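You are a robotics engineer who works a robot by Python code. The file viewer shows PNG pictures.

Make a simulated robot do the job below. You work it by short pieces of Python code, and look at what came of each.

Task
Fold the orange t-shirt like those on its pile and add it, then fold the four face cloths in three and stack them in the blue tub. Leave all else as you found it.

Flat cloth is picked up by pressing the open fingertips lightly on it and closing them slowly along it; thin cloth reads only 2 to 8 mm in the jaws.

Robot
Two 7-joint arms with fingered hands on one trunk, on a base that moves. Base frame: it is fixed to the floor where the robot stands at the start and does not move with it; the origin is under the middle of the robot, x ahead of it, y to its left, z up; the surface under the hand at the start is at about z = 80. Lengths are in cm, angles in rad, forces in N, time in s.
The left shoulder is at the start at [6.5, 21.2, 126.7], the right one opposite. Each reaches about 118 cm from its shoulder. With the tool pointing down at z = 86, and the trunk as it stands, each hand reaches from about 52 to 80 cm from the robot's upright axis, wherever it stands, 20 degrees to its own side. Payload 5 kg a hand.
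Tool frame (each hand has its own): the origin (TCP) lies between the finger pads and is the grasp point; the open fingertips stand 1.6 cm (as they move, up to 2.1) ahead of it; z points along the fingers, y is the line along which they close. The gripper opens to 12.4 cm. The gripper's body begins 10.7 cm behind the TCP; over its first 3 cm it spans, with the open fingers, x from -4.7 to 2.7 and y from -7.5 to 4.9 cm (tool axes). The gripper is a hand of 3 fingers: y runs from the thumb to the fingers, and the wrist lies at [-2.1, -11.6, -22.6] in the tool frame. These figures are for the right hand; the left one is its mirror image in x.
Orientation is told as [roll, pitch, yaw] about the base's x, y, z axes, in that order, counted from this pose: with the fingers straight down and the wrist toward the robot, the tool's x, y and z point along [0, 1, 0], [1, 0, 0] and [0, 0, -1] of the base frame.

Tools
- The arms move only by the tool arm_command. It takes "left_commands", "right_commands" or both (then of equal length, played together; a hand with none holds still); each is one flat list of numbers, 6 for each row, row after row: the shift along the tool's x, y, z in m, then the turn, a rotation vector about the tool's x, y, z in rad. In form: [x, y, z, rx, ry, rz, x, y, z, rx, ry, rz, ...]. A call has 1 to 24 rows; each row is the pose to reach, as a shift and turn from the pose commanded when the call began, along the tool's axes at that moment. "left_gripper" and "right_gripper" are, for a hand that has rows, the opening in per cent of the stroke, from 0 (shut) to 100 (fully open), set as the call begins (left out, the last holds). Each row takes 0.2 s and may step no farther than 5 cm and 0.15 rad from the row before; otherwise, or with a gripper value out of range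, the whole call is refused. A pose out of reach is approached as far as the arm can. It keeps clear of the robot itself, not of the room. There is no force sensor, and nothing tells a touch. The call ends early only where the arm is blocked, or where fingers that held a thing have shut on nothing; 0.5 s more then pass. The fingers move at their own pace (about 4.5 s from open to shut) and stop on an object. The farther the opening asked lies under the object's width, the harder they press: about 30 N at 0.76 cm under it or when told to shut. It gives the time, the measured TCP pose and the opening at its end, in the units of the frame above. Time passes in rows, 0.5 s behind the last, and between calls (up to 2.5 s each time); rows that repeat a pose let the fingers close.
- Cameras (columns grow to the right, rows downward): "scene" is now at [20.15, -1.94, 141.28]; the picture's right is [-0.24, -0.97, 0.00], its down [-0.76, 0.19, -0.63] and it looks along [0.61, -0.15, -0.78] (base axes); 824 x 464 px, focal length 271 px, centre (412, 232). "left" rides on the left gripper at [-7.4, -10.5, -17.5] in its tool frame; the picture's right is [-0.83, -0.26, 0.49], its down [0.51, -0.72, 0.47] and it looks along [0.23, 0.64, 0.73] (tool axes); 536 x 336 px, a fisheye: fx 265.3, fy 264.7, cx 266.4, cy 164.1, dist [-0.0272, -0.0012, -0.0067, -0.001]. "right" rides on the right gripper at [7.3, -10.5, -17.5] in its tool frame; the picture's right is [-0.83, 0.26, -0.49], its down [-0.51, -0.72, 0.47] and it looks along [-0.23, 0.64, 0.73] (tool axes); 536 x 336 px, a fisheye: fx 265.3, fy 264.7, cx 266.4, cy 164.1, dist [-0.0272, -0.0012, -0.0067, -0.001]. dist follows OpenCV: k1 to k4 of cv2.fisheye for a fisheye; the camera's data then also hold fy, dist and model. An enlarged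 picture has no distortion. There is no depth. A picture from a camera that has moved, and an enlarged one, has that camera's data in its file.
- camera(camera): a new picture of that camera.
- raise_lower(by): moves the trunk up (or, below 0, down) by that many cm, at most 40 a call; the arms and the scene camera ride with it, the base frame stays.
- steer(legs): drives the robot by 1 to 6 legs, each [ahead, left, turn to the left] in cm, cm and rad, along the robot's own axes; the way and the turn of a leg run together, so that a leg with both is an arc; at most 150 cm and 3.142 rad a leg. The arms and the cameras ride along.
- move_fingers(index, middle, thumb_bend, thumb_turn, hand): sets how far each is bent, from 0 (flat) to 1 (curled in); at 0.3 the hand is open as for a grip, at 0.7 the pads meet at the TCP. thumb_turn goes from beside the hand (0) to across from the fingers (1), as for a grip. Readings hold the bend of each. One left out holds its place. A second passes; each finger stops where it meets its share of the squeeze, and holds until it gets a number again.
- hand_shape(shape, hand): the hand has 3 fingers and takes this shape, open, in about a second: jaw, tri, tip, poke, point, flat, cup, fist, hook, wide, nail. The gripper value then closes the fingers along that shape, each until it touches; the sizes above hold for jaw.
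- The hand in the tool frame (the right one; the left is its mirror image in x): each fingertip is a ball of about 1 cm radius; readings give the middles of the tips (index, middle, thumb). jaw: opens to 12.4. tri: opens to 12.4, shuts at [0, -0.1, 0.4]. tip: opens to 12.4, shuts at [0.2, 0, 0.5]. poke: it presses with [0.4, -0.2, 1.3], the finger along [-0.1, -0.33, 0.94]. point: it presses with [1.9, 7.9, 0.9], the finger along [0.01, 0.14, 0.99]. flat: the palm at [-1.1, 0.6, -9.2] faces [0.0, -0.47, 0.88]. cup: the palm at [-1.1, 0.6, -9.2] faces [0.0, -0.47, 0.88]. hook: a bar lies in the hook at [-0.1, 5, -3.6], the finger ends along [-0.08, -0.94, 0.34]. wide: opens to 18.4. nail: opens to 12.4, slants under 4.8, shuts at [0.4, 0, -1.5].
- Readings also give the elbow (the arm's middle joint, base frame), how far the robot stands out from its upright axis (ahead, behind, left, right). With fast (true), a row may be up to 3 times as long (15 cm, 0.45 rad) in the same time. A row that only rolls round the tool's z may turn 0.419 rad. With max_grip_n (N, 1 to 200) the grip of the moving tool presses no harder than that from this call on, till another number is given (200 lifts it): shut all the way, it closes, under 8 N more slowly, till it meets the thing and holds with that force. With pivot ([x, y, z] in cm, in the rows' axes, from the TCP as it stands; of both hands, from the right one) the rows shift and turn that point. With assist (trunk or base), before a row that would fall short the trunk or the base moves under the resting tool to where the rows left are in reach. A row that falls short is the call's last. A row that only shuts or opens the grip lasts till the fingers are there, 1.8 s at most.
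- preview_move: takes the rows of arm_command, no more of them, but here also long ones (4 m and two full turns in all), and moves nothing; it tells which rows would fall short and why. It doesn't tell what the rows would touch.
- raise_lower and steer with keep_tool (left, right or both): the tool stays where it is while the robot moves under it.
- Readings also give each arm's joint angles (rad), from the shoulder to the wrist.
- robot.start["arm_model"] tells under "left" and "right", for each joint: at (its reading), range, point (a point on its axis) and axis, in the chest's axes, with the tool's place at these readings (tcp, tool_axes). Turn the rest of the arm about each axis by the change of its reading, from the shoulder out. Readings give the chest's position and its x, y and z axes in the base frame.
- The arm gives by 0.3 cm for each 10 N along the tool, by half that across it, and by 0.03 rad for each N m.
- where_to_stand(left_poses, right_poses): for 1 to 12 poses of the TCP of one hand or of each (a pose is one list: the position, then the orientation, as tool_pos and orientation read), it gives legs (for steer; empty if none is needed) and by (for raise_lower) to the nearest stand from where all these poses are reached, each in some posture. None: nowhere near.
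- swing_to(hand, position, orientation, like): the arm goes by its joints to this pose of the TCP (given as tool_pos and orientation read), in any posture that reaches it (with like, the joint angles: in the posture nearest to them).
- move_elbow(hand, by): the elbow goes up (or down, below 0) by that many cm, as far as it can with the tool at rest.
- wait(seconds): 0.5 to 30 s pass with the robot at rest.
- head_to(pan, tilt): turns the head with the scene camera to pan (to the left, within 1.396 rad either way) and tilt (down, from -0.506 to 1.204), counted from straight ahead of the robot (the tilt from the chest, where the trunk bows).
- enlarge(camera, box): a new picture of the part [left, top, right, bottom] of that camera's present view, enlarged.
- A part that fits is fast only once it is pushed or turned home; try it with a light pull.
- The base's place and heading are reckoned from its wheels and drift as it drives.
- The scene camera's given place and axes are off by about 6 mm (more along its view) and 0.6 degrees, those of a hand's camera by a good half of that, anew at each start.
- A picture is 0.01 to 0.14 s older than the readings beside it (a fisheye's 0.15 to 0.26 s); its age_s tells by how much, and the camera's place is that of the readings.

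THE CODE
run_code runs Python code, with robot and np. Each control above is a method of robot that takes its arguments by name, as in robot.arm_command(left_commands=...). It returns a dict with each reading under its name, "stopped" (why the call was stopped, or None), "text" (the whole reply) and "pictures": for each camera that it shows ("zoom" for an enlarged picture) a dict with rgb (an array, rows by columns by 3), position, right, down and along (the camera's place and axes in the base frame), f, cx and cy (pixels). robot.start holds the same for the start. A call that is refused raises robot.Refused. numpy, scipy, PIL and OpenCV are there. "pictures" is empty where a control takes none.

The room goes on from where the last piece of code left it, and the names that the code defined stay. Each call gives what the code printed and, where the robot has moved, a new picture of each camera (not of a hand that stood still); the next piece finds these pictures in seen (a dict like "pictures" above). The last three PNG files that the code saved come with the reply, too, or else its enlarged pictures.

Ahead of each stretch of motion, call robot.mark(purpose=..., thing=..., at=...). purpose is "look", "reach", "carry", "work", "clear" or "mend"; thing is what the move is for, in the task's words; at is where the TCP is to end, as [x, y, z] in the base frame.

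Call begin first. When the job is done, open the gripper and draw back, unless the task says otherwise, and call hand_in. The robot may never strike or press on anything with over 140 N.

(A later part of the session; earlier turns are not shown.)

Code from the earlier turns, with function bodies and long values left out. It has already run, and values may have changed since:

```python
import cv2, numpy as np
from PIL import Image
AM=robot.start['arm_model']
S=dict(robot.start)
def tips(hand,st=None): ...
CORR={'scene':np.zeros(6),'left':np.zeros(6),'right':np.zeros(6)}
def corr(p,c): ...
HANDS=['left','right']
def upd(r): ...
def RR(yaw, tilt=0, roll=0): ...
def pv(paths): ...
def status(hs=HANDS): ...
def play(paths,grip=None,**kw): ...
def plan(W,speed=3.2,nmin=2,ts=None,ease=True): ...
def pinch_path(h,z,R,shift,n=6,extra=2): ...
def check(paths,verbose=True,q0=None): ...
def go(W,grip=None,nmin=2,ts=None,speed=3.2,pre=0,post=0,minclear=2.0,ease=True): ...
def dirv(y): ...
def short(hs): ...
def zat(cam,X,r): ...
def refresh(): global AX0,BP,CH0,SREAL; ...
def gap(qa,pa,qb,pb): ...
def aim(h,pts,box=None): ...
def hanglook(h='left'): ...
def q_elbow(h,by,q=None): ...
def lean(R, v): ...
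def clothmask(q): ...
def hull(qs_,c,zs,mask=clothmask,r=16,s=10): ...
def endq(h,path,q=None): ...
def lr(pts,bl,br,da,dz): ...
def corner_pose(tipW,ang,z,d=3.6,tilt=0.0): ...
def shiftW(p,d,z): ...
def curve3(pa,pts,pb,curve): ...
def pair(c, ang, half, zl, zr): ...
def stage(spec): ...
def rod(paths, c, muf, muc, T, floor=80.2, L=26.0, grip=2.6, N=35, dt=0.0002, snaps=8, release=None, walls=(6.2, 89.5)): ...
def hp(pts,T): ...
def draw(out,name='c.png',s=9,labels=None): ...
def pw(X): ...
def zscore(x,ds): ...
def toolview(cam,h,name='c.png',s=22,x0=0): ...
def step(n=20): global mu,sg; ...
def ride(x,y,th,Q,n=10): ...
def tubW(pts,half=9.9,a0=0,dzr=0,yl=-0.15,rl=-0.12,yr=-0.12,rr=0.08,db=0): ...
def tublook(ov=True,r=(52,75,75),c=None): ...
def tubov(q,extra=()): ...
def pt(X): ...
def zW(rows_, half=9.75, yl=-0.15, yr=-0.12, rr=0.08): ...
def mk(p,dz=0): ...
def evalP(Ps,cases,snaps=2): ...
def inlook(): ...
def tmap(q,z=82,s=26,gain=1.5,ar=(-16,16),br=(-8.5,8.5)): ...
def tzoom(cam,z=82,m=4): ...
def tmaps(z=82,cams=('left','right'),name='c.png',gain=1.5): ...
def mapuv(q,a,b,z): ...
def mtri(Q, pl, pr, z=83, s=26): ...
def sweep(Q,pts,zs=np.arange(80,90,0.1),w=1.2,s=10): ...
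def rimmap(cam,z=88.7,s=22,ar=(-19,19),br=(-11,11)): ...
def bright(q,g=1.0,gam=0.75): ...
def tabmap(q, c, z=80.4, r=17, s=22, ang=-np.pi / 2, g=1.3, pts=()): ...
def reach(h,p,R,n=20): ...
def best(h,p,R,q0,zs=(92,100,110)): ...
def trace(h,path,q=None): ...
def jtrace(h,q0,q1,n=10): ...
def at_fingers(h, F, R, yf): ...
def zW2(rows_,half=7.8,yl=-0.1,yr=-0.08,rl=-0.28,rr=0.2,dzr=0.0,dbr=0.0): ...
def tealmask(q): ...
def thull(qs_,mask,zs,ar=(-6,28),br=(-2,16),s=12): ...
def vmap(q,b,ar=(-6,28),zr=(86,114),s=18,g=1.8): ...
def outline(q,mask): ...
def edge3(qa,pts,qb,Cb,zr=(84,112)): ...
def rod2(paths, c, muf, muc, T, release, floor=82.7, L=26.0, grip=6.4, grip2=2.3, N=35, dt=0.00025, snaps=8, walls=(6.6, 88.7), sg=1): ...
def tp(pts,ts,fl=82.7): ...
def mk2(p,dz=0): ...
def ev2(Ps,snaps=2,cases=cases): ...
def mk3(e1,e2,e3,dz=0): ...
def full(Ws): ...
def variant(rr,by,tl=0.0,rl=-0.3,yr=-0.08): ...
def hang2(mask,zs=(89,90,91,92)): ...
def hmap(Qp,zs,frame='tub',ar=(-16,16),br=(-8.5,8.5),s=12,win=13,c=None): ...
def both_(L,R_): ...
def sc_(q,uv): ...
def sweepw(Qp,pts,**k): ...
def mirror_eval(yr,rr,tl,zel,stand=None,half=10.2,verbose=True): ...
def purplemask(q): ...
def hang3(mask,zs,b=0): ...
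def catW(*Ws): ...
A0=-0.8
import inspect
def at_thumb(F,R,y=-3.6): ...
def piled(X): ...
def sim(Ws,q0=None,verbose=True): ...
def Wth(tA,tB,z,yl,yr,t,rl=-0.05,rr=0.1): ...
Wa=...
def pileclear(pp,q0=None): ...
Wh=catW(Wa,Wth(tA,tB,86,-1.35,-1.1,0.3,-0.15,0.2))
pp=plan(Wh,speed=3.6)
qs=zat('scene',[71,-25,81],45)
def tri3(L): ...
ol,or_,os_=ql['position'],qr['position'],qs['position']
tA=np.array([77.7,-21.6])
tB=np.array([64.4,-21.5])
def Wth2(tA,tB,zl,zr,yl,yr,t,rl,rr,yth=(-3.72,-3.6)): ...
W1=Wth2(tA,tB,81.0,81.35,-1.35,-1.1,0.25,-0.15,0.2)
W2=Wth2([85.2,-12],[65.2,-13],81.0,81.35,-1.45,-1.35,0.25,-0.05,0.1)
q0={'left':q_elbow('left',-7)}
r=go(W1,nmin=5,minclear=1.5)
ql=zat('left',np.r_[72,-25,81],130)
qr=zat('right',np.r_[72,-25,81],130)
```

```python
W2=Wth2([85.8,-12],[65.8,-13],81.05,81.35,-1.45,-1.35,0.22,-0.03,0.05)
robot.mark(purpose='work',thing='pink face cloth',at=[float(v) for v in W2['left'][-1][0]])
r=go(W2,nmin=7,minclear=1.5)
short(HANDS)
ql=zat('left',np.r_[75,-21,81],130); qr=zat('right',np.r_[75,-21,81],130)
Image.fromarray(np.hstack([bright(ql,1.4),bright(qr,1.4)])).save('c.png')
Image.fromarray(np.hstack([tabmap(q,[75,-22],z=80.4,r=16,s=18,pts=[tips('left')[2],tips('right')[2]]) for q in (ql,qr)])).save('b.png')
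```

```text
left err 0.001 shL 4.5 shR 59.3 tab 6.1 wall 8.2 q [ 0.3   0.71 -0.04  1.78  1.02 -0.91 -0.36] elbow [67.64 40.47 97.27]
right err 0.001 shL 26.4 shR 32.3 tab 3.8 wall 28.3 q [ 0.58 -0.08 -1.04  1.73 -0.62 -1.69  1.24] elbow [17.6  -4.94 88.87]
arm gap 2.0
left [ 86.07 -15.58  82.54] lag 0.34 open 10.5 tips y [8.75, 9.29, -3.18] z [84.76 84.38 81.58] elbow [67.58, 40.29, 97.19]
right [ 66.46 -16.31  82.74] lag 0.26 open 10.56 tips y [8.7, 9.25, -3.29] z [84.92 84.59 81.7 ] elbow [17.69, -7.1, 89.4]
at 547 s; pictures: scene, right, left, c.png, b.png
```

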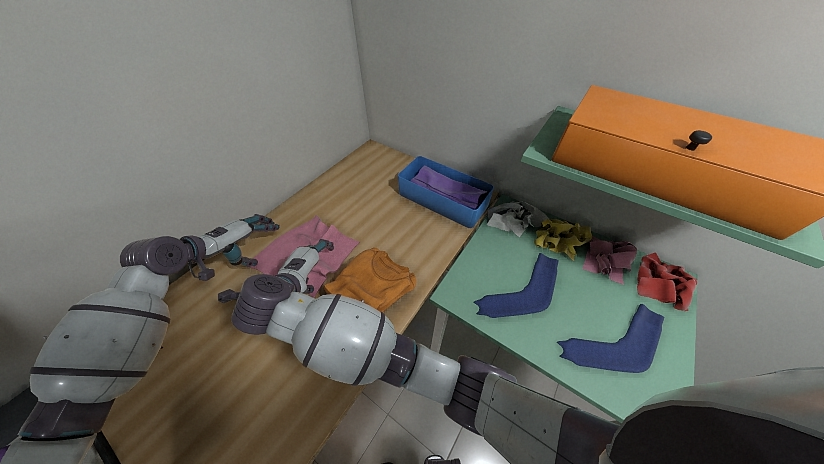

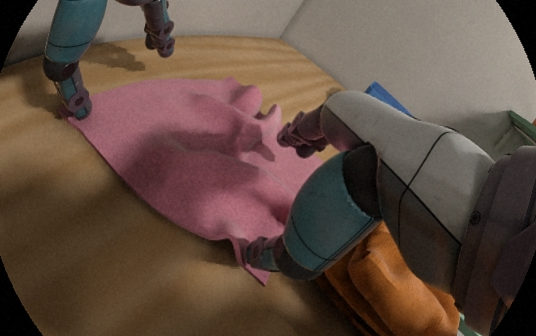

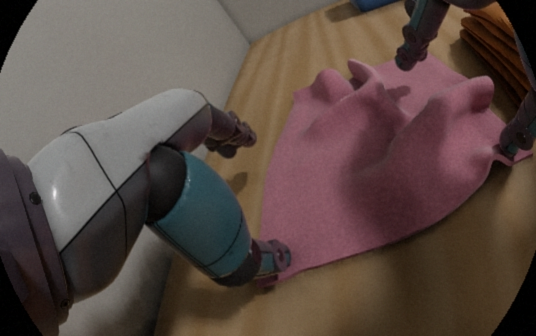

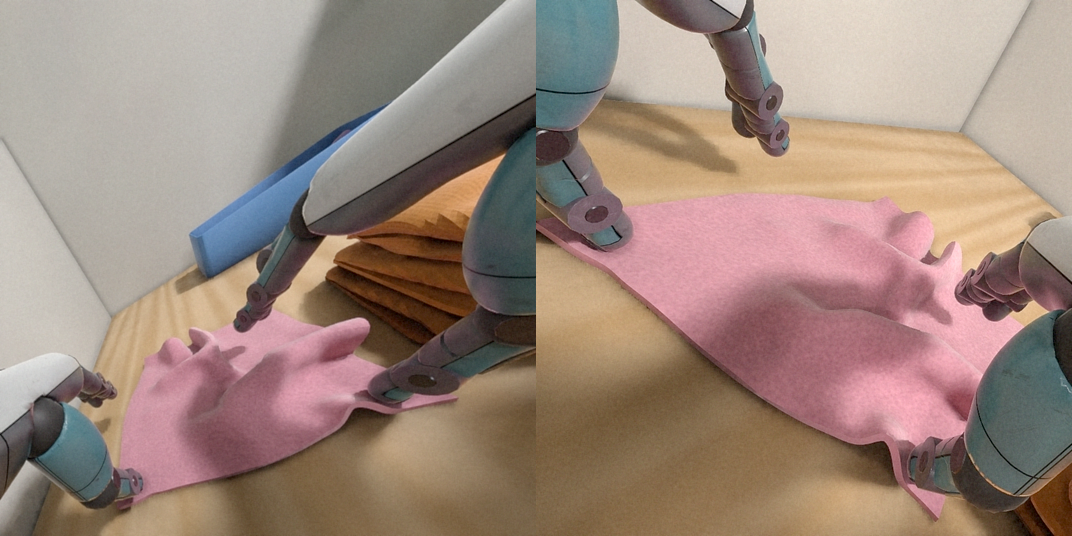

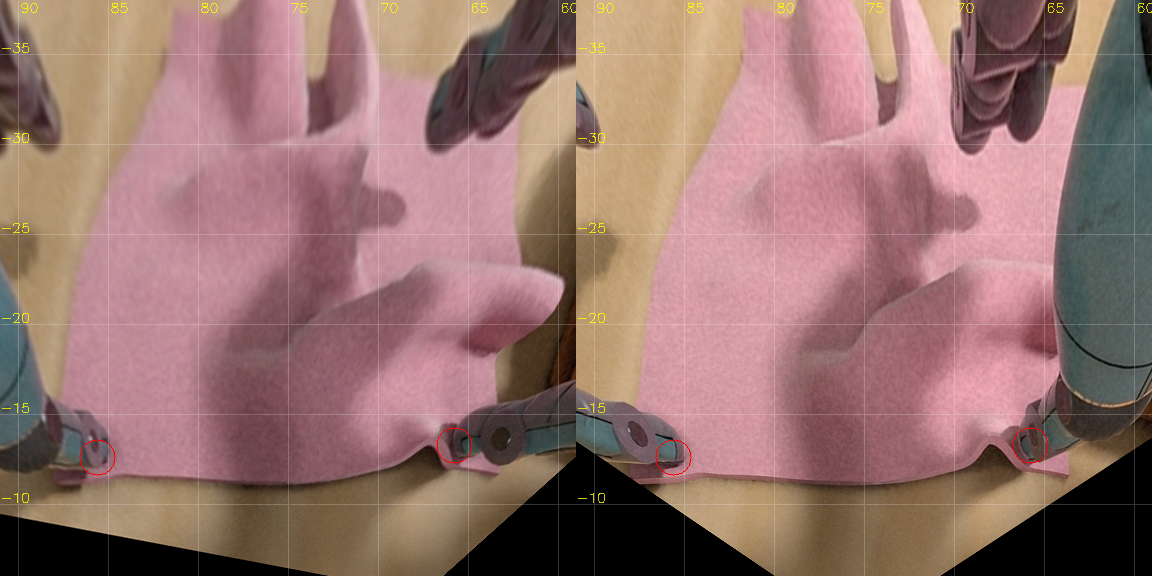

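```python
W3=Wth2([85.9,-10.6],[65.7,-8.7],81.05,81.35,-1.58,-1.5,0.15,-0.03,0.03)
Wp={'left':[([85.9,-14.2,81.3],RR(-1.6,0.025,0))],'right':[([65.9,-12.3,81.7],RR(-1.52,0.025,0))]}
Wl={'left':[([85,-18,92],RR(-1.6,0.2,0))],'right':[([65,-17,92],RR(-1.52,0.2,0))]}
sim([(W3,{}),(Wp,{}),(Wl,{})])
sim([(W3,{}),(Wp,{}),(Wl,{})],{'left':q_elbow('left',-4)})
```

```text
left err 0.000 shL 2.9 shR 68.3 tab 11.2 wall 7.3 q [ 0.34  0.76 -0.07  1.75  1.14 -0.99 -0.48] elbow [69.76 40.41 99.07]
right err 0.000 shL 22.3 shR 38.2 tab 9.3 wall 28.7 q [ 0.58 -0.15 -1.07  1.69 -0.63 -1.86  1.35] elbow [20.17 -2.84 89.36]
arm gap 1.7
right pile arm 5.9 hand 1.9
--
left err 0.000 shL 2.7 shR 67.8 tab 12.5 wall 7.3 q [ 0.41  0.78 -0.15  1.74  1.05 -1.09 -0.41] elbow [71.35 38.6  99.89]
right err 0.000 shL 22.5 shR 39.4 tab 10.0 wall 28.6 q [ 0.6  -0.16 -1.02  1.68 -0.51 -1.91  1.34] elbow [21.26 -3.43 89.89]
arm gap 0.4
right pile arm 6.9 hand 1.8
--
left err 0.000 shL -0.9 shR 63.7 tab 13.0 wall 7.5 q [ 0.44  0.78 -0.07  1.86  1.11 -1.08 -0.36] elbow [ 72.3   37.79 100.56]
right err 0.025 shL 22.8 shR 37.4 tab 10.7 wall 28.7 q [ 0.67 -0.15 -1.01  1.81 -0.66 -1.97  1.19] elbow [22.35 -6.31 90.99]
arm gap 0.4
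right pile arm 7.4 hand 2.5
--
left err 0.000 shL 5.2 shR 68.3 tab 7.1 wall 7.3 q [ 0.34  0.61  0.06  1.75  1.06 -1.13 -0.56] elbow [65.59 37.52 94.91]
right err 0.000 shL 22.3 shR 38.2 tab 9.3 wall 28.7 q [ 0.58 -0.15 -1.07  1.69 -0.63 -1.86  1.35] elbow [20.17 -2.84 89.36]
arm gap 1.7
right pile arm 5.9 hand 1.9
--
left err 0.000 shL 5.0 shR 67.8 tab 8.4 wall 7.3 q [ 0.39  0.64 -0.01  1.74  0.97 -1.21 -0.5 ] elbow [67.39 36.12 95.86]
right err 0.000 shL 22.5 shR 39.4 tab 10.0 wall 28.6 q [ 0.6  -0.16 -1.02  1.68 -0.51 -1.91  1.34] elbow [21.26 -3.43 89.89]
arm gap 0.4
right pile arm 6.9 hand 1.8
--
left err 0.000 shL 1.7 shR 63.7 tab 8.9 wall 7.5 q [ 0.44  0.63  0.05  1.86  1.04 -1.22 -0.44] elbow [68.34 34.51 96.25]
right err 0.025 shL 22.8 shR 37.4 tab 10.7 wall 28.7 q [ 0.67 -0.15 -1.01  1.81 -0.66 -1.97  1.19] elbow [22.35 -6.31 90.99]
arm gap 0.4
right pile arm 7.4 hand 2.5
--
at 547 s; pictures: none, as the robot has not moved
```

```python
W3=Wth2([85.8,-9.6],[65.7,-8.9],81.05,81.35,-1.55,-1.42,0.15,-0.03,0.03)
robot.mark(purpose='work',thing='pink face cloth',at=[float(v) for v in W3['left'][-1][0]])
r=robot.move_elbow(hand='left',by=-4.5); upd(r); print(S['left_elbow'])
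r=go(W3,nmin=4,minclear=1.5)
short(HANDS)
ql=zat('left',np.r_[75,-15,81],130); qr=zat('right',np.r_[75,-15,81],130)
Image.fromarray(np.hstack([bright(ql,1.4),bright(qr,1.4)])).save('c.png')
Image.fromarray(np.hstack([tabmap(q,[75,-19],z=80.4,r=16,s=18,pts=[tips('left')[2],tips('right')[2]]) for q in (ql,qr)])).save('b.png')
```

```text
[63.3, 37.22, 93.31]
left err 0.001 shL 4.8 shR 68.3 tab 6.6 wall 7.9 q [ 0.31  0.61  0.08  1.77  1.04 -1.12 -0.54] elbow [64.99 38.49 94.84]
right err 0.001 shL 23.2 shR 36.9 tab 9.2 wall 28.4 q [ 0.59 -0.12 -1.08  1.72 -0.6  -1.82  1.31] elbow [19.41 -3.93 89.26]
arm gap 1.9
left [ 85.79 -13.34  82.34] lag 0.39 open 10.5 tips y [8.75, 9.29, -3.24] z [83.99 83.58 81.49] elbow [65.1, 38.5, 94.71]
right [ 66.08 -12.38  82.5 ] lag 0.27 open 10.64 tips y [8.7, 9.25, -3.24] z [84.05 83.74 81.78] elbow [20.11, -10.33, 91.2]
at 549 s; pictures: scene, right, left, c.png, b.png
```

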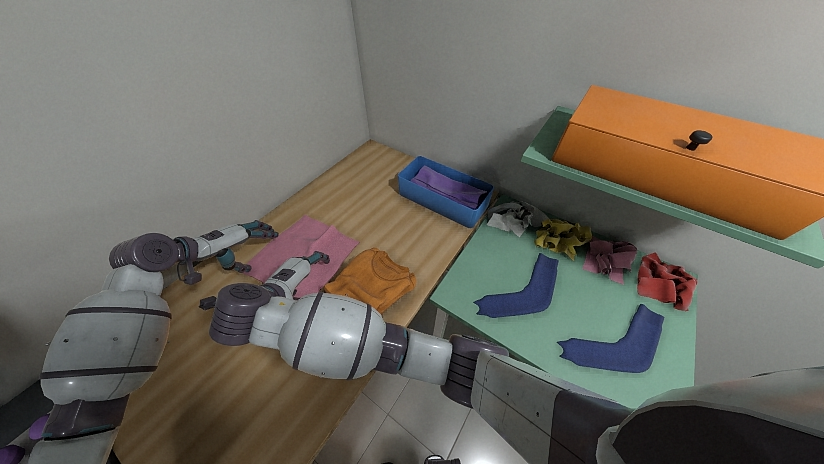

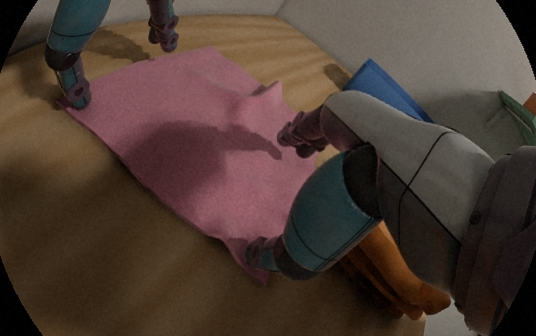

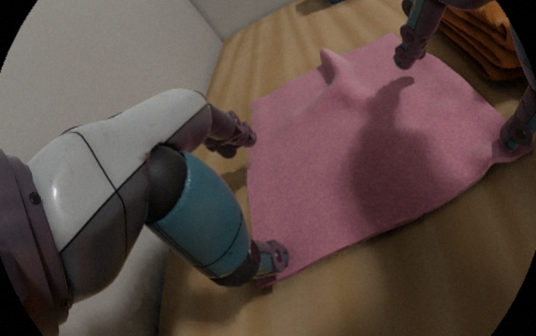

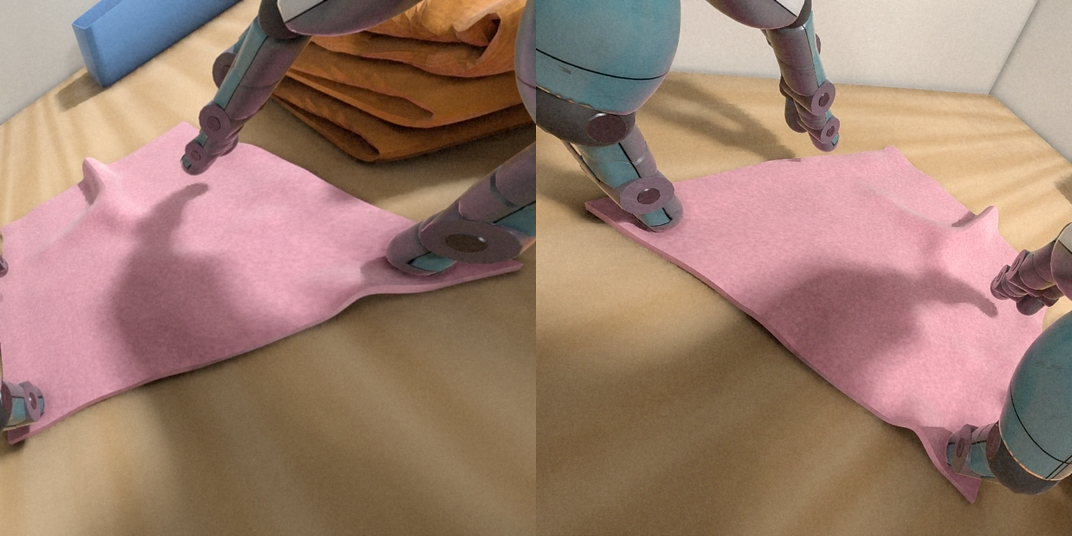

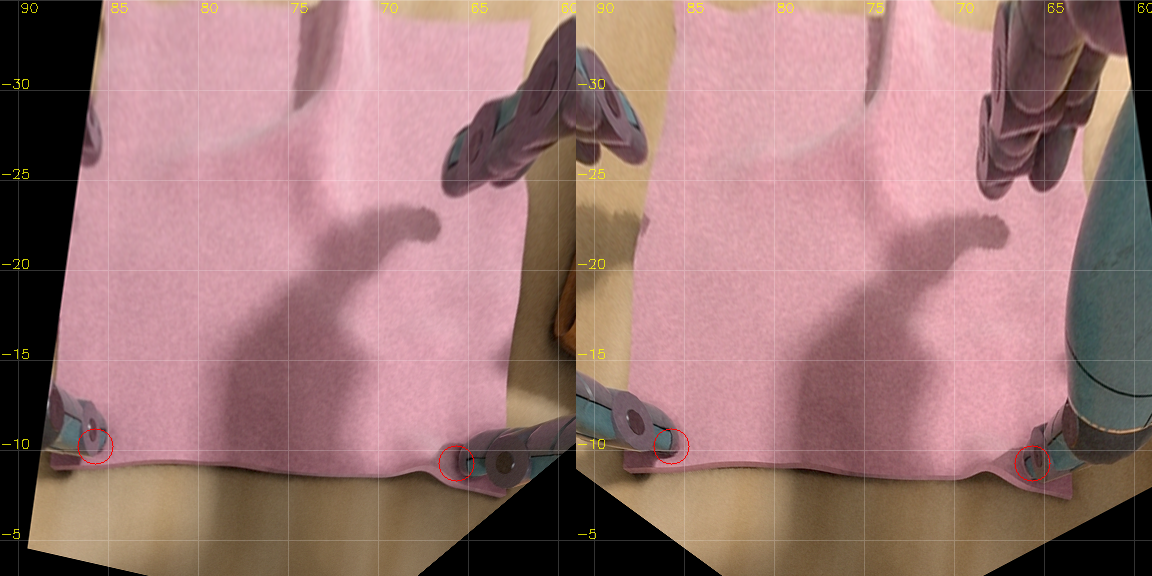

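```python
RLp=RR(-1.6,0.025,0); RRp=RR(-1.5,0.025,0)
pl=np.r_[np.array([85.8,-10.0])+3.6*dirv(-1.6),81.3]; pr=np.r_[np.array([65.65,-9.15])+3.55*dirv(-1.5),81.7]
Wp={'left':[(pl,RLp)],'right':[(pr,RRp)]}
print(S['right_joint angles'],np.array(AM['right']['range']).round(2))
Wl={'left':[([85,-24,91],RR(-1.55,0.2,0))],'right':[([64.8,-24,91],RR(-1.45,0.2,0))]}
sim([(Wp,{}),(Wl,{})])
robot.mark(purpose='reach',thing='pink face cloth',at=[float(v) for v in pl])
for h in HANDS:
    r=robot.move_fingers(index=0.53,middle=0.53,hand=h); upd(r)
short(HANDS)
r=go(Wp,grip={'left':41.5,'right':41.5},nmin=4,pre=1,minclear=1.5)
short(HANDS)
ql=zat('left',np.r_[75,-15,81],130); qr=zat('right',np.r_[75,-15,81],130)
Image.fromarray(np.hstack([bright(ql,1.4),bright(qr,1.4)])).save('c.png')
Image.fromarray(np.hstack([tabmap(q,[75,-19],z=80.4,r=16,s=18,pts=list(tips('left'))+list(tips('right'))) for q in (ql,qr)])).save('b.png')
```

```text
[0.726, -0.054, -1.208, 1.728, -0.422, -1.901, 1.45] [[-1.15  2.97]
 [-0.19  2.57]
 [-2.57  2.57]
 [ 0.03  2.51]
 [-2.86  2.86]
 [-2.    2.  ]
 [-3.    3.  ]]
left err 0.000 shL 4.8 shR 67.9 tab 8.3 wall 7.6 q [ 0.38  0.64 -0.    1.75  0.97 -1.21 -0.5 ] elbow [67.18 36.71 95.82]
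right err 0.000 shL 23.2 shR 35.0 tab 8.2 wall 28.6 q [ 0.71 -0.09 -1.12  1.68 -0.35 -1.95  1.45] elbow [21.27 -8.94 91.26]
arm gap 0.2
right pile arm 5.9 hand 1.8
--
left err 0.001 shL 4.8 shR 61.3 tab 8.4 wall 7.7 q [ 0.55  0.56 -0.03  1.77  0.92 -1.2  -0.39] elbow [68.1  28.97 95.42]
right err 0.001 shL 24.0 shR 27.6 tab 6.6 wall 28.2 q [ 0.87  0.01 -1.08  1.79 -0.35 -1.96  1.31] elbow [ 20.49 -17.36  94.63]
arm gap 0.3
right pile arm 6.1 hand 2.3
--
left [ 85.81 -13.28  82.36] lag 0.41 open 5.37 tips y [3.59, 3.64, -3.29] z [82.38 82.36 81.66] elbow [65.09, 38.5, 94.79]
right [ 66.07 -12.37  82.52] lag 0.29 open 7.97 tips y [5.98, 3.81, -3.58] z [82.64 82.39 81.69] elbow [20.11, -10.33, 91.2]
left err 0.001 shL 4.8 shR 67.9 tab 7.8 wall 7.6 q [ 0.38  0.64 -0.    1.75  0.97 -1.21 -0.5 ] elbow [67.17 36.71 95.82]
right err 0.000 shL 23.2 shR 34.4 tab 7.7 wall 28.6 q [ 0.71 -0.09 -1.12  1.68 -0.35 -1.95  1.45] elbow [21.26 -8.92 91.27]
arm gap 0.2
left [ 85.56 -13.74  81.9 ] lag 0.60 open 5.22 tips y [3.6, 3.64, -3.77] z [81.47 81.46 81.42] elbow [67.52, 36.51, 95.91]
right [ 65.78 -12.67  82.07] lag 0.37 open 5.25 tips y [3.91, 3.4, -3.42] z [81.67 81.59 81.61] elbow [21.6, -12.7, 92.8]
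at 554 s; pictures: scene, right, left, c.png, b.png
```

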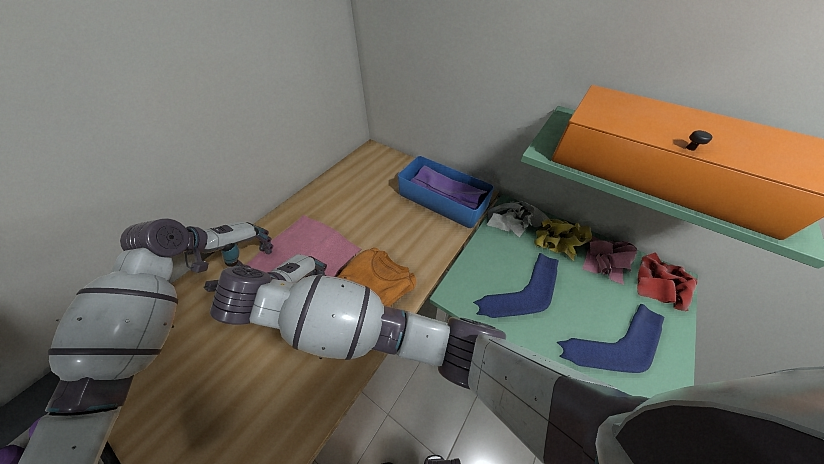

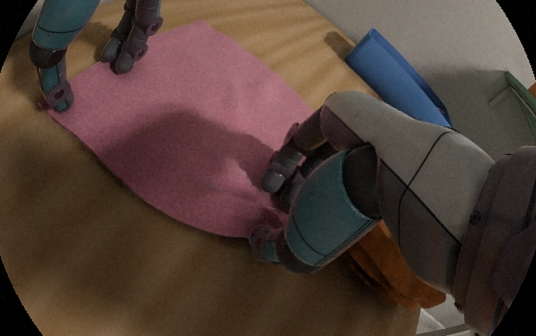

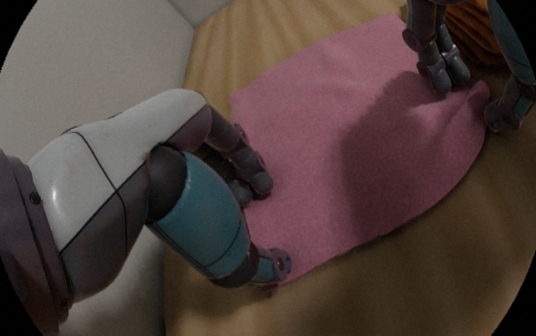

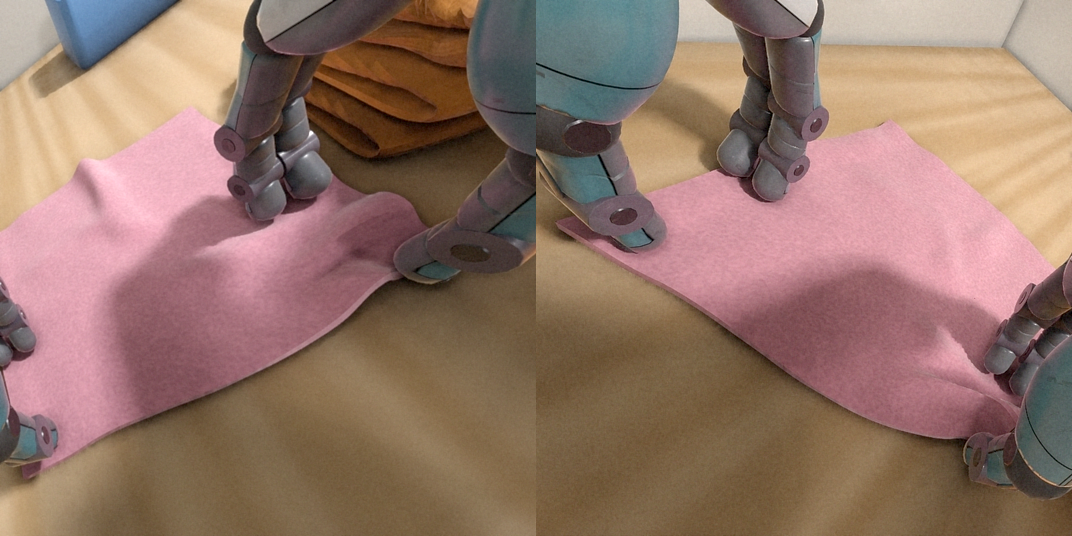

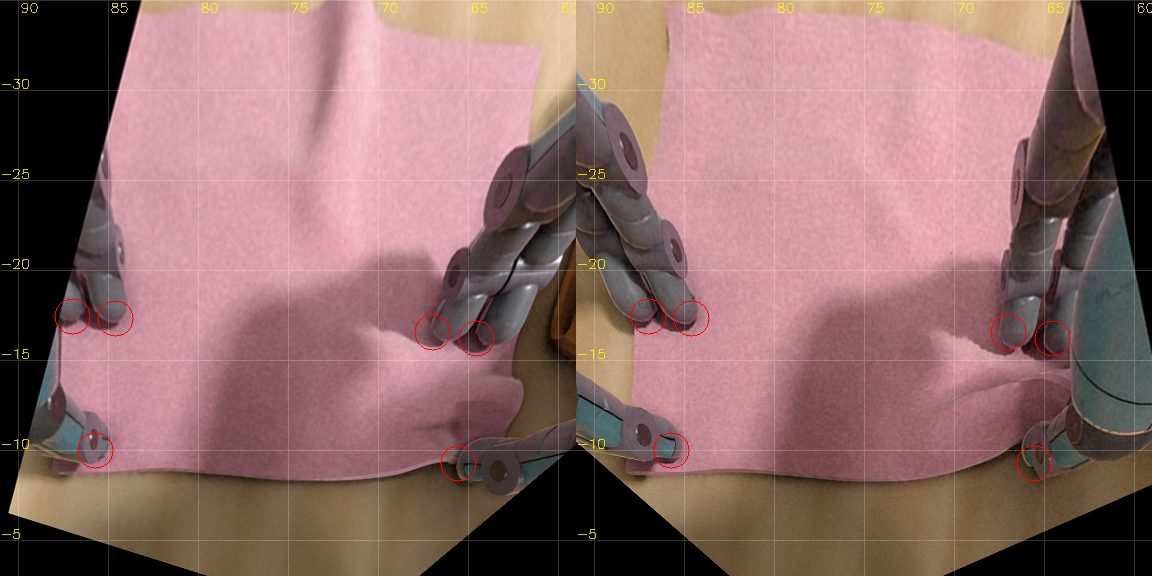

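```python
c=np.r_[65,-12,81]
ql=zat('left',c,55); qr=zat('right',c,65); qs=zat('scene',c,30)
Image.fromarray(np.hstack([bright(ql,1.6),bright(qr,1.6)])).save('c.png')
Image.fromarray(bright(qs,1.3)).save('a.png')
Image.fromarray(np.hstack([tabmap(q,[66,-13],z=80.4,r=8,s=34,g=1.6,pts=list(tips('right'))) for q in (ql,qr)])).save('b.png')
print(tips('right'),S['right_joint angles'])
```

```text
[[ 66.96 -16.51  81.67]
 [ 64.53 -16.19  81.59]
 [ 65.51  -9.27  81.61]] [0.794, -0.054, -1.199, 1.695, -0.23, -1.979, 1.55]
at 554 s; pictures: c.png, a.png, b.png
```

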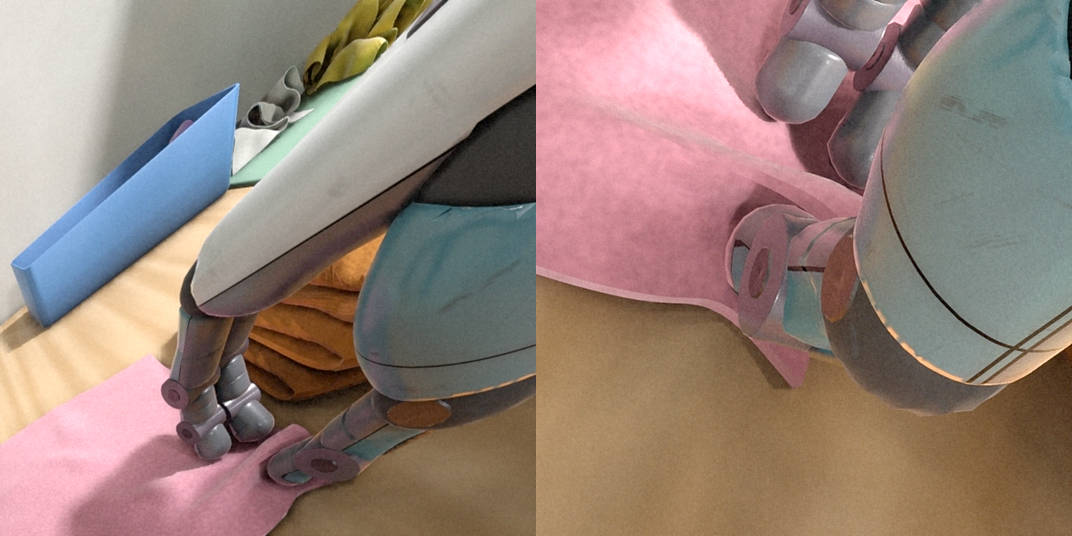

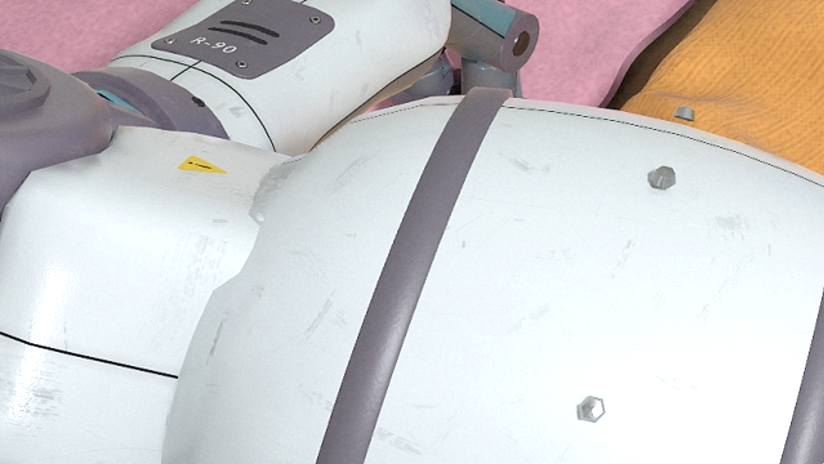

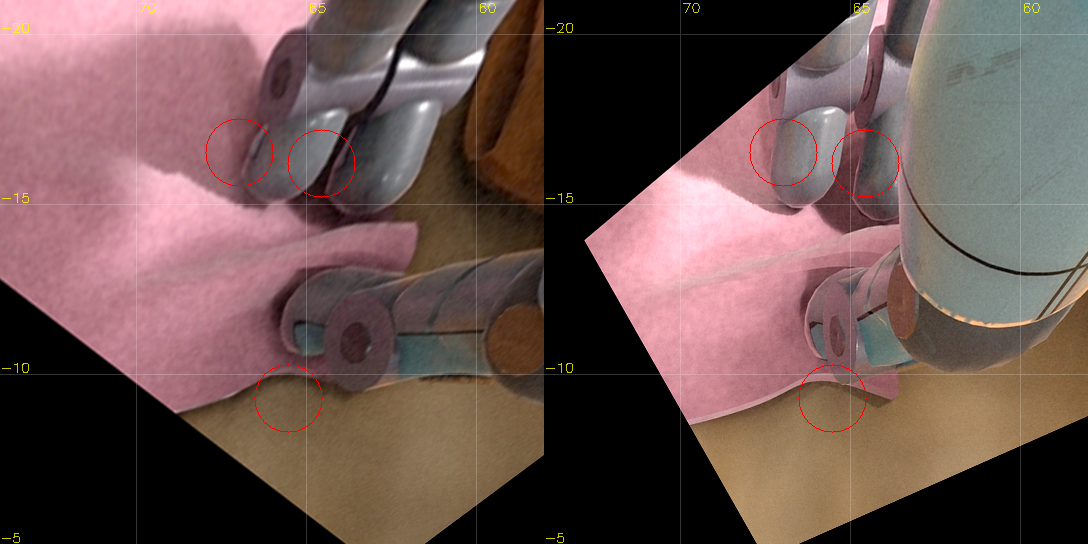

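```python
refresh(); status()
c=np.r_[65,-12,81]
ql=zat('left',c,55); qr=zat('right',c,65)
Image.fromarray(np.hstack([bright(ql,1.6),bright(qr,1.6)])).save('c.png')
c=np.r_[86,-13,81]
ql=zat('left',c,65); qr=zat('right',c,55)
Image.fromarray(np.hstack([bright(ql,1.6),bright(qr,1.6)])).save('b.png')
```

```text
left pos [85.56, -13.74, 81.9] lag [-0.13 -0.14  0.6 ] rot [0.6 0.2 0.2] open 5.22 elbow [67.52, 36.51, 95.91] q [ 0.38  0.64 -0.01  1.76  0.97 -1.23 -0.49]
   tips [[-0.84, 3.6, 0.5], [1.52, 3.64, 0.51], [0.01, -3.77, 0.41]] z [81.47 81.46 81.42] bend [0.53, 0.53, 0.53, 1.0]
right pos [65.78, -12.67, 82.07] lag [-0.12  0.02  0.37] rot [ 0.2  0.5 -0.4] open 5.25 elbow [21.6, -12.7, 92.8] q [ 0.79 -0.05 -1.2   1.7  -0.23 -1.98  1.55]
   tips [[0.89, 3.91, 0.49], [-1.51, 3.4, 0.55], [-0.02, -3.42, 0.38]] z [81.67 81.59 81.61] bend [0.51, 0.55, 0.54, 1.0]
at 554 s; pictures: c.png, b.png
```

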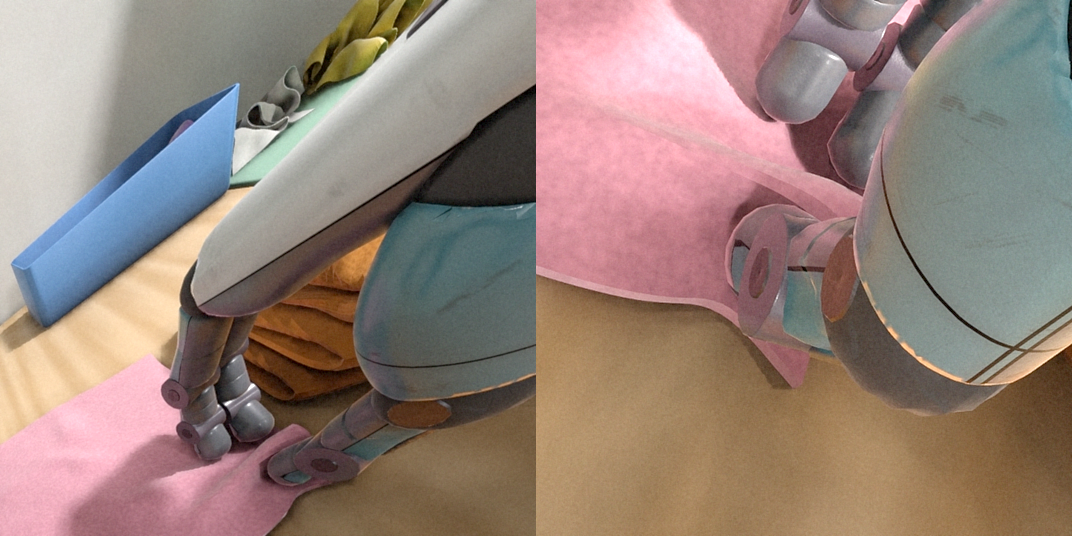

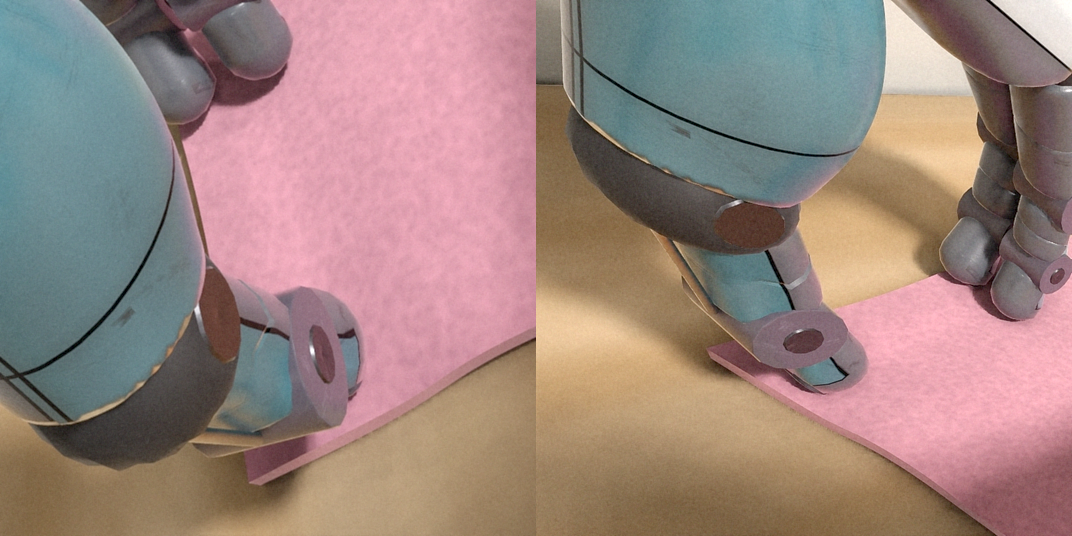

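```python
r=robot.camera(camera='right'); print([k for k in r.keys()]); print(r['text'][:1500])
r=robot.preview_move(right_commands=[0,0,0,0,0,0]); print(r['text'][:1500])
```

```text
['stopped', 'text', 'taken', 'pictures']
taken
every row is in reach
right fingertips at the last pose, as now bent (base frame): [[66.8, -15.5, 81.4], [64.5, -15.0, 81.5], [65.8, -11.0, 81.6]]
at 554 s; pictures: scene, right
```

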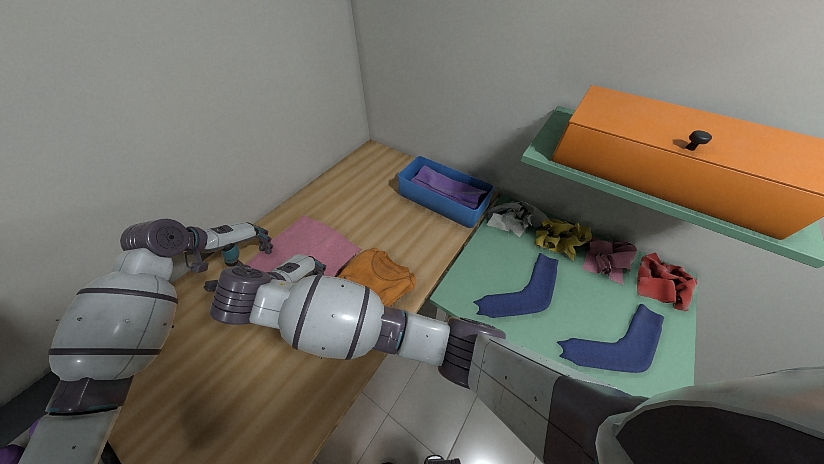

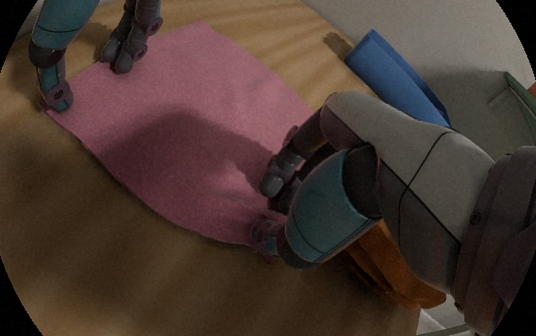

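```python
pp={'left':pinch_path('left',81.42,RR(-1.6,0.025,0),2.0*dirv(-1.6),n=8,extra=2),'right':pinch_path('right',81.7,RR(-1.45,0.025,0),1.2*dirv(-1.55),n=8,extra=2)}
check(pp); print(pv(pp))
robot.mark(purpose='reach',thing='pink face cloth',at=[float(v) for v in pp['left'][-1][0]])
r=play(pp,grip={'left':0,'right':0})
short(HANDS); print(S['right_joint angles'])
ql=zat('left',np.r_[75,-15,81],130); qr=zat('right',np.r_[75,-15,81],130)
Image.fromarray(np.hstack([bright(ql,1.4),bright(qr,1.4)])).save('c.png')
Image.fromarray(np.hstack([tabmap(q,[75,-19],z=80.4,r=16,s=18,pts=list(tips('left'))+list(tips('right'))) for q in (ql,qr)])).save('b.png')
print(robot.preview_move(right_commands=[0]*6,left_commands=[0]*6)['text'])
```

```text
left err 0.000 shL 4.9 shR 66.9 tab 8.6 wall 7.3 q [ 0.42  0.62 -0.03  1.73  0.95 -1.22 -0.49] elbow [67.4  34.8  95.63]
right err 0.000 shL 23.8 shR 31.2 tab 6.9 wall 28.3 q [ 0.81 -0.03 -1.2   1.69 -0.21 -1.94  1.52] elbow [ 21.01 -13.78  93.09]
arm gap 0.7
every row is in reach
left [ 85.58 -15.45  81.82] lag 0.40 open 0.72 tips y [-0.3, 0.03, -2.45] z [81.52 81.64 81.44] elbow [67.7, 34.81, 95.69]
right [ 65.78 -13.79  82.02] lag 0.32 open 0.9 tips y [1.89, 1.09, -0.4] z [81.71 81.64 81.99] elbow [21.2, -14.57, 93.49]
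[0.827, -0.024, -1.215, 1.702, -0.183, -1.951, 1.534]
every row is in reach
left fingertips at the last pose, as now bent (base frame): [[84.8, -15.4, 81.1], [87.0, -15.4, 81.2], [85.7, -13.2, 81.1]]
right fingertips at the last pose, as now bent (base frame): [[67.0, -15.6, 81.4], [64.3, -15.2, 81.4], [66.1, -13.5, 81.8]]
at 557 s; pictures: scene, right, left, c.png, b.png
```

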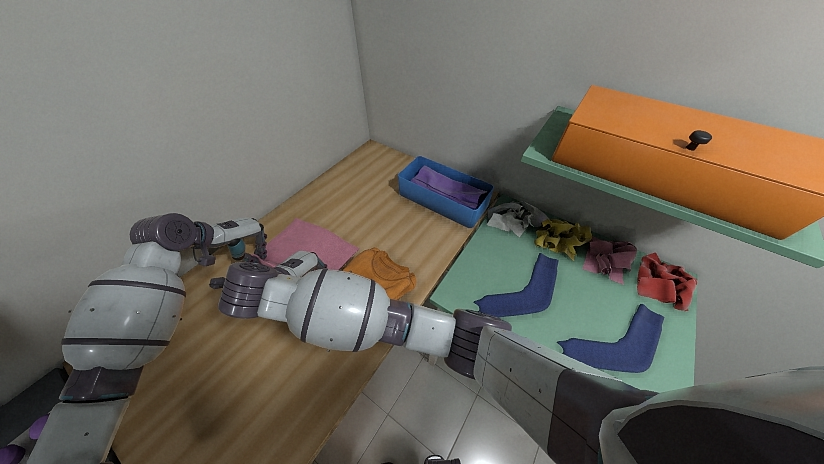

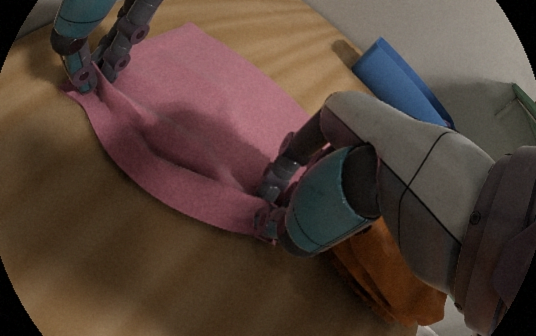

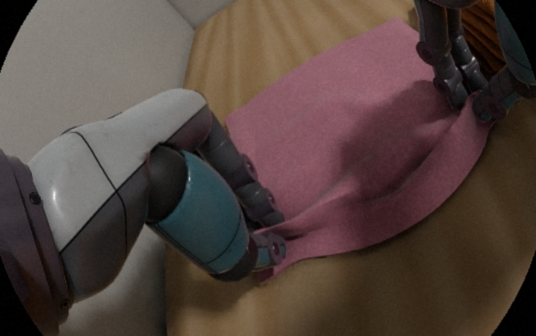

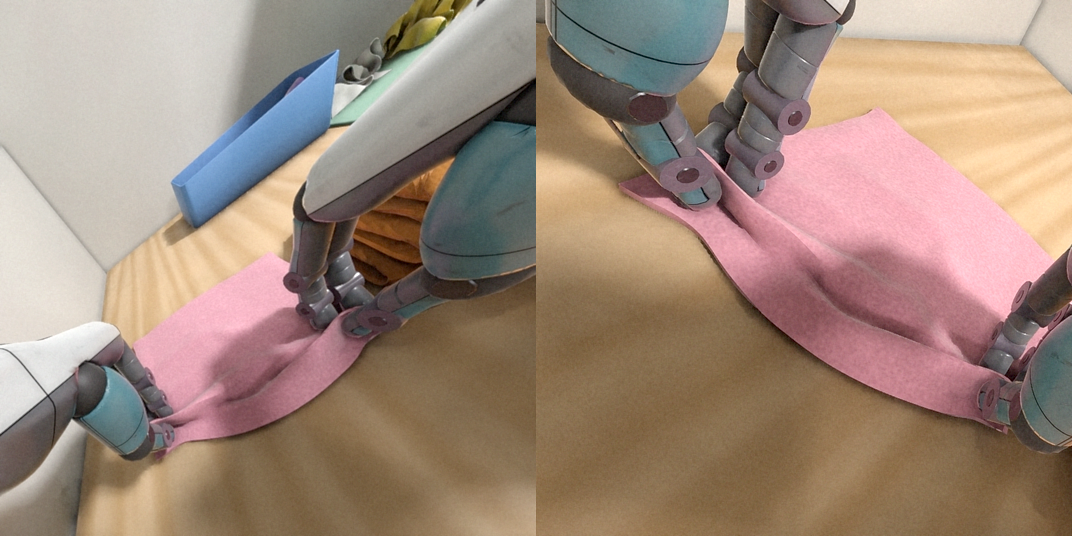

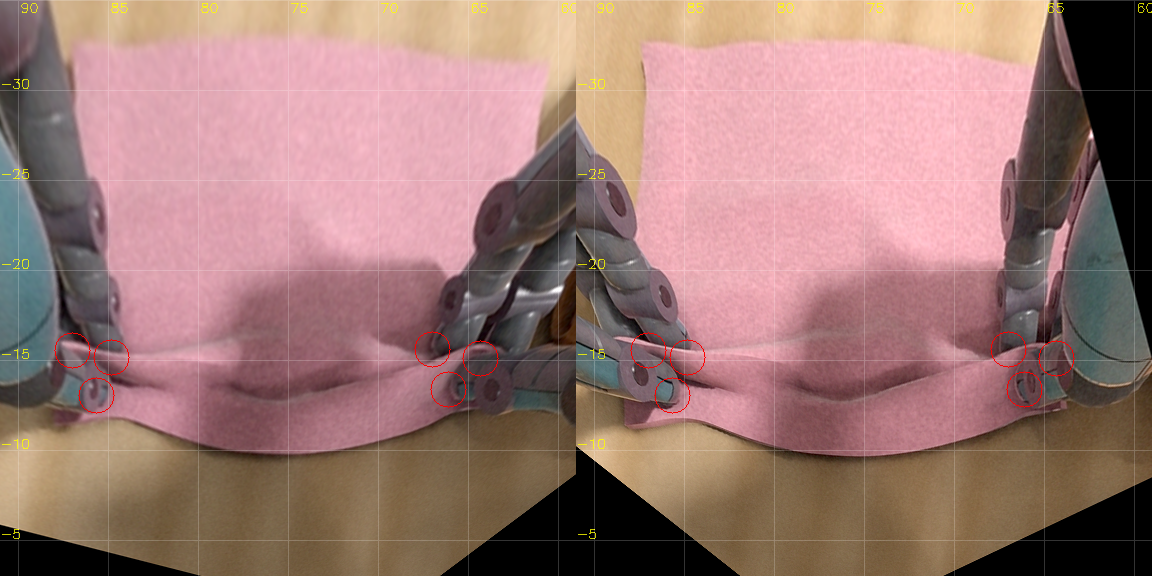

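```python
def pairW(rows_,half=10.2):
    L=[];R_=[]
    for x,y,z,yaw,t,yl,yr,rl,rr in rows_:
        u=dirv(yaw+np.pi/2); c=np.array([x,y])
        L.append((np.r_[c+half*u,z],RR(yaw+yl,t,rl))); R_.append((np.r_[c-half*u,z+0.1],RR(yaw+yr,t,rr)))
    return {'left':L,'right':R_}
Wl=pairW([(75.7,-18,86,-1.6,0.12,0.02,0.17,-0.03,0.03),(75,-27,97,-1.6,0.35,0.02,0.2,-0.06,0.06),(72,-36,106,-1.62,0.52,0,0.17,-0.08,0.08)])
kw=dict(half=10.25,rr=0.08,rl=-0.08,yl=-0.05,yr=-0.12,dzr=0.0)
kw2=dict(kw); kw2['yr']=0.05
Wc=catW(zW2([(11,14,110.5,.6)],**kw2),zW2([(2,6,111.3,.62),(A0,0,111.3,.64)],**kw))
q=sim([(Wl,{}),(Wc,{})])
pps=full([(Wl,{}),(Wc,{})]); trace('right',(pps[0]['right']+pps[1]['right'])[::2]); print(pv(pps[0]))
```

```text
left err 0.001 shL 4.7 shR 55.3 tab 8.7 wall 5.6 q [ 0.78  0.43 -0.04  1.7   1.07 -1.14 -0.44] elbow [68.91 18.04 97.25]
right err 0.001 shL 25.2 shR 11.1 tab 6.7 wall 28.4 q [ 1.15  0.23 -1.17  1.96 -0.31 -1.96  1.35] elbow [ 16.9  -30.6  104.23]
arm gap 1.5
right pile arm 6.2 hand 2.4
--
left err 0.001 shL 11.1 shR 28.0 tab 10.5 wall 6.7 q [ 1.05 -0.01 -0.36  1.41  0.79 -0.93 -0.37] elbow [ 56.72  -3.72 101.78]
right err 0.001 shL 39.7 shR 4.2 tab 15.5 wall 14.0 q [ 1.01  0.65 -0.77  2.02 -0.34 -1.85  1.27] elbow [ -4.18 -33.61 105.95]
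arm gap 1.3
right pile arm 19.4 hand 17.9
--
[ 66. -15.  83.] e 0.00 [ 0.84 -0.01 -1.22  1.72 -0.19 -1.95  1.53] [ 21. -15.  94.] shR 29.7 tab 6.7
[ 65. -18.  87.] e 0.00 [ 0.89  0.03 -1.22  1.78 -0.22 -1.96  1.5 ] [ 20. -18.  95.] shR 26.8 tab 6.9
[ 65. -23.  93.] e 0.00 [ 0.88  0.04 -1.12  1.85 -0.37 -1.94  1.34] [ 20. -18.  95.] shR 26.5 tab 6.7
[ 64. -29.  99.] e 0.00 [ 0.97  0.1  -1.1   1.9  -0.4  -1.93  1.28] [ 19. -23.  98.] shR 21.4 tab 9.1
[ 63. -33. 104.] e 0.00 [ 1.02  0.15 -1.08  1.94 -0.41 -1.92  1.25] [ 18. -26. 100.] shR 17.8 tab 11.1
[ 62. -35. 106.] e 0.00 [ 1.05  0.18 -1.06  1.96 -0.42 -1.92  1.24] [ 17. -27. 101.] shR 15.7 tab 12.2
[ 60. -38. 107.] e 0.00 [ 1.06  0.22 -1.04  1.98 -0.42 -1.93  1.23] [ 16. -28. 101.] shR 14.3 tab 12.7
[ 56. -42. 109.] e 0.00 [ 1.07  0.28 -0.99  2.   -0.42 -1.94  1.22] [ 13. -30. 102.] shR 12.1 tab 13.5
[ 50. -47. 110.] e 0.00 [ 1.07  0.38 -0.94  2.03 -0.41 -1.95  1.22] [  9. -32. 103.] shR 9.5 tab 14.5
[ 43. -52. 111.] e 0.00 [ 1.04  0.49 -0.87  2.06 -0.41 -1.97  1.23] [  3. -33. 104.] shR 7.4 tab 15.3
[ 38. -56. 111.] e 0.00 [ 1.02  0.57 -0.81  2.06 -0.39 -1.96  1.25] [ -1. -33. 105.] shR 6.1 tab 16.1
[ 35. -59. 111.] e 0.00 [ 1.01  0.63 -0.77  2.03 -0.36 -1.88  1.26] [ -3. -33. 105.] shR 5.1 tab 16.9
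every row is in reach
at 557 s; pictures: scene
```

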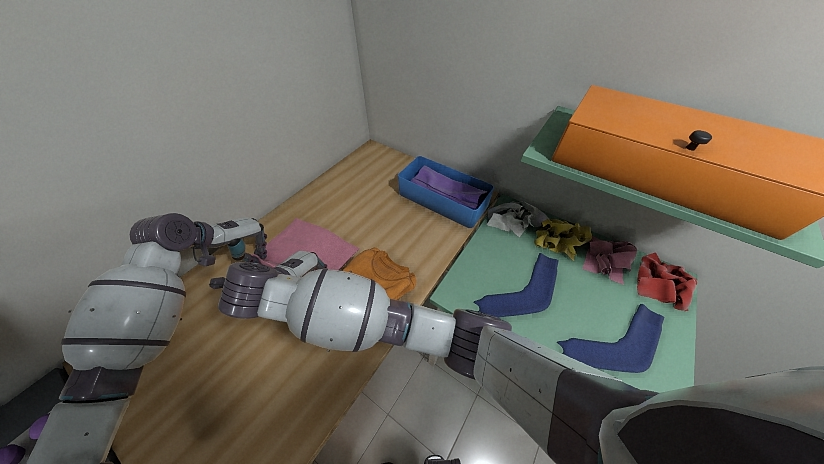

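```python
Wl=pairW([(75.7,-18,86,-1.6,0.12,0.02,0.2,-0.03,0.03),(75,-27,97,-1.58,0.35,0.0,0.25,-0.06,0.06),(71,-37,107,-1.6,0.55,-0.02,0.22,-0.08,0.08)])
robot.mark(purpose='carry',thing='pink face cloth',at=[float(v) for v in Wl['left'][-1][0]])
r=go(Wl,speed=2.6)
short(HANDS); print(S['right_joint angles'])
c=(np.array(S['left_tool_pos'])+S['right_tool_pos'])/2-[0,0,9]
ql=zat('left',c,120); qr=zat('right',c,120)
Image.fromarray(np.hstack([bright(ql,1.4),bright(qr,1.4)])).save('c.png')
```

```text
left err 0.001 shL 4.6 shR 54.2 tab 8.6 wall 5.7 q [ 0.78  0.42 -0.04  1.72  1.06 -1.12 -0.43] elbow [68.42 17.48 97.  ]
right err 0.001 shL 25.2 shR 9.4 tab 6.6 wall 28.4 q [ 1.15  0.29 -1.16  2.01 -0.29 -1.89  1.33] elbow [ 14.33 -31.83 104.68]
arm gap 1.5
left [ 81.15 -37.31 106.97] lag -0.03 open 0.0 tips y [0.0, -0.17, -2.11] z [106.66 106.48 105.65] elbow [68.5, 17.6, 96.91]
right [ 60.72 -36.73 107.14] lag 0.04 open 0.7 tips y [1.97, 1.13, -0.32] z [107.79 107.21 106.99] elbow [14.2, -32.0, 104.71]
[1.155, 0.293, -1.157, 2.018, -0.286, -1.885, 1.326]
at 560 s; pictures: scene, right, left, c.png
```

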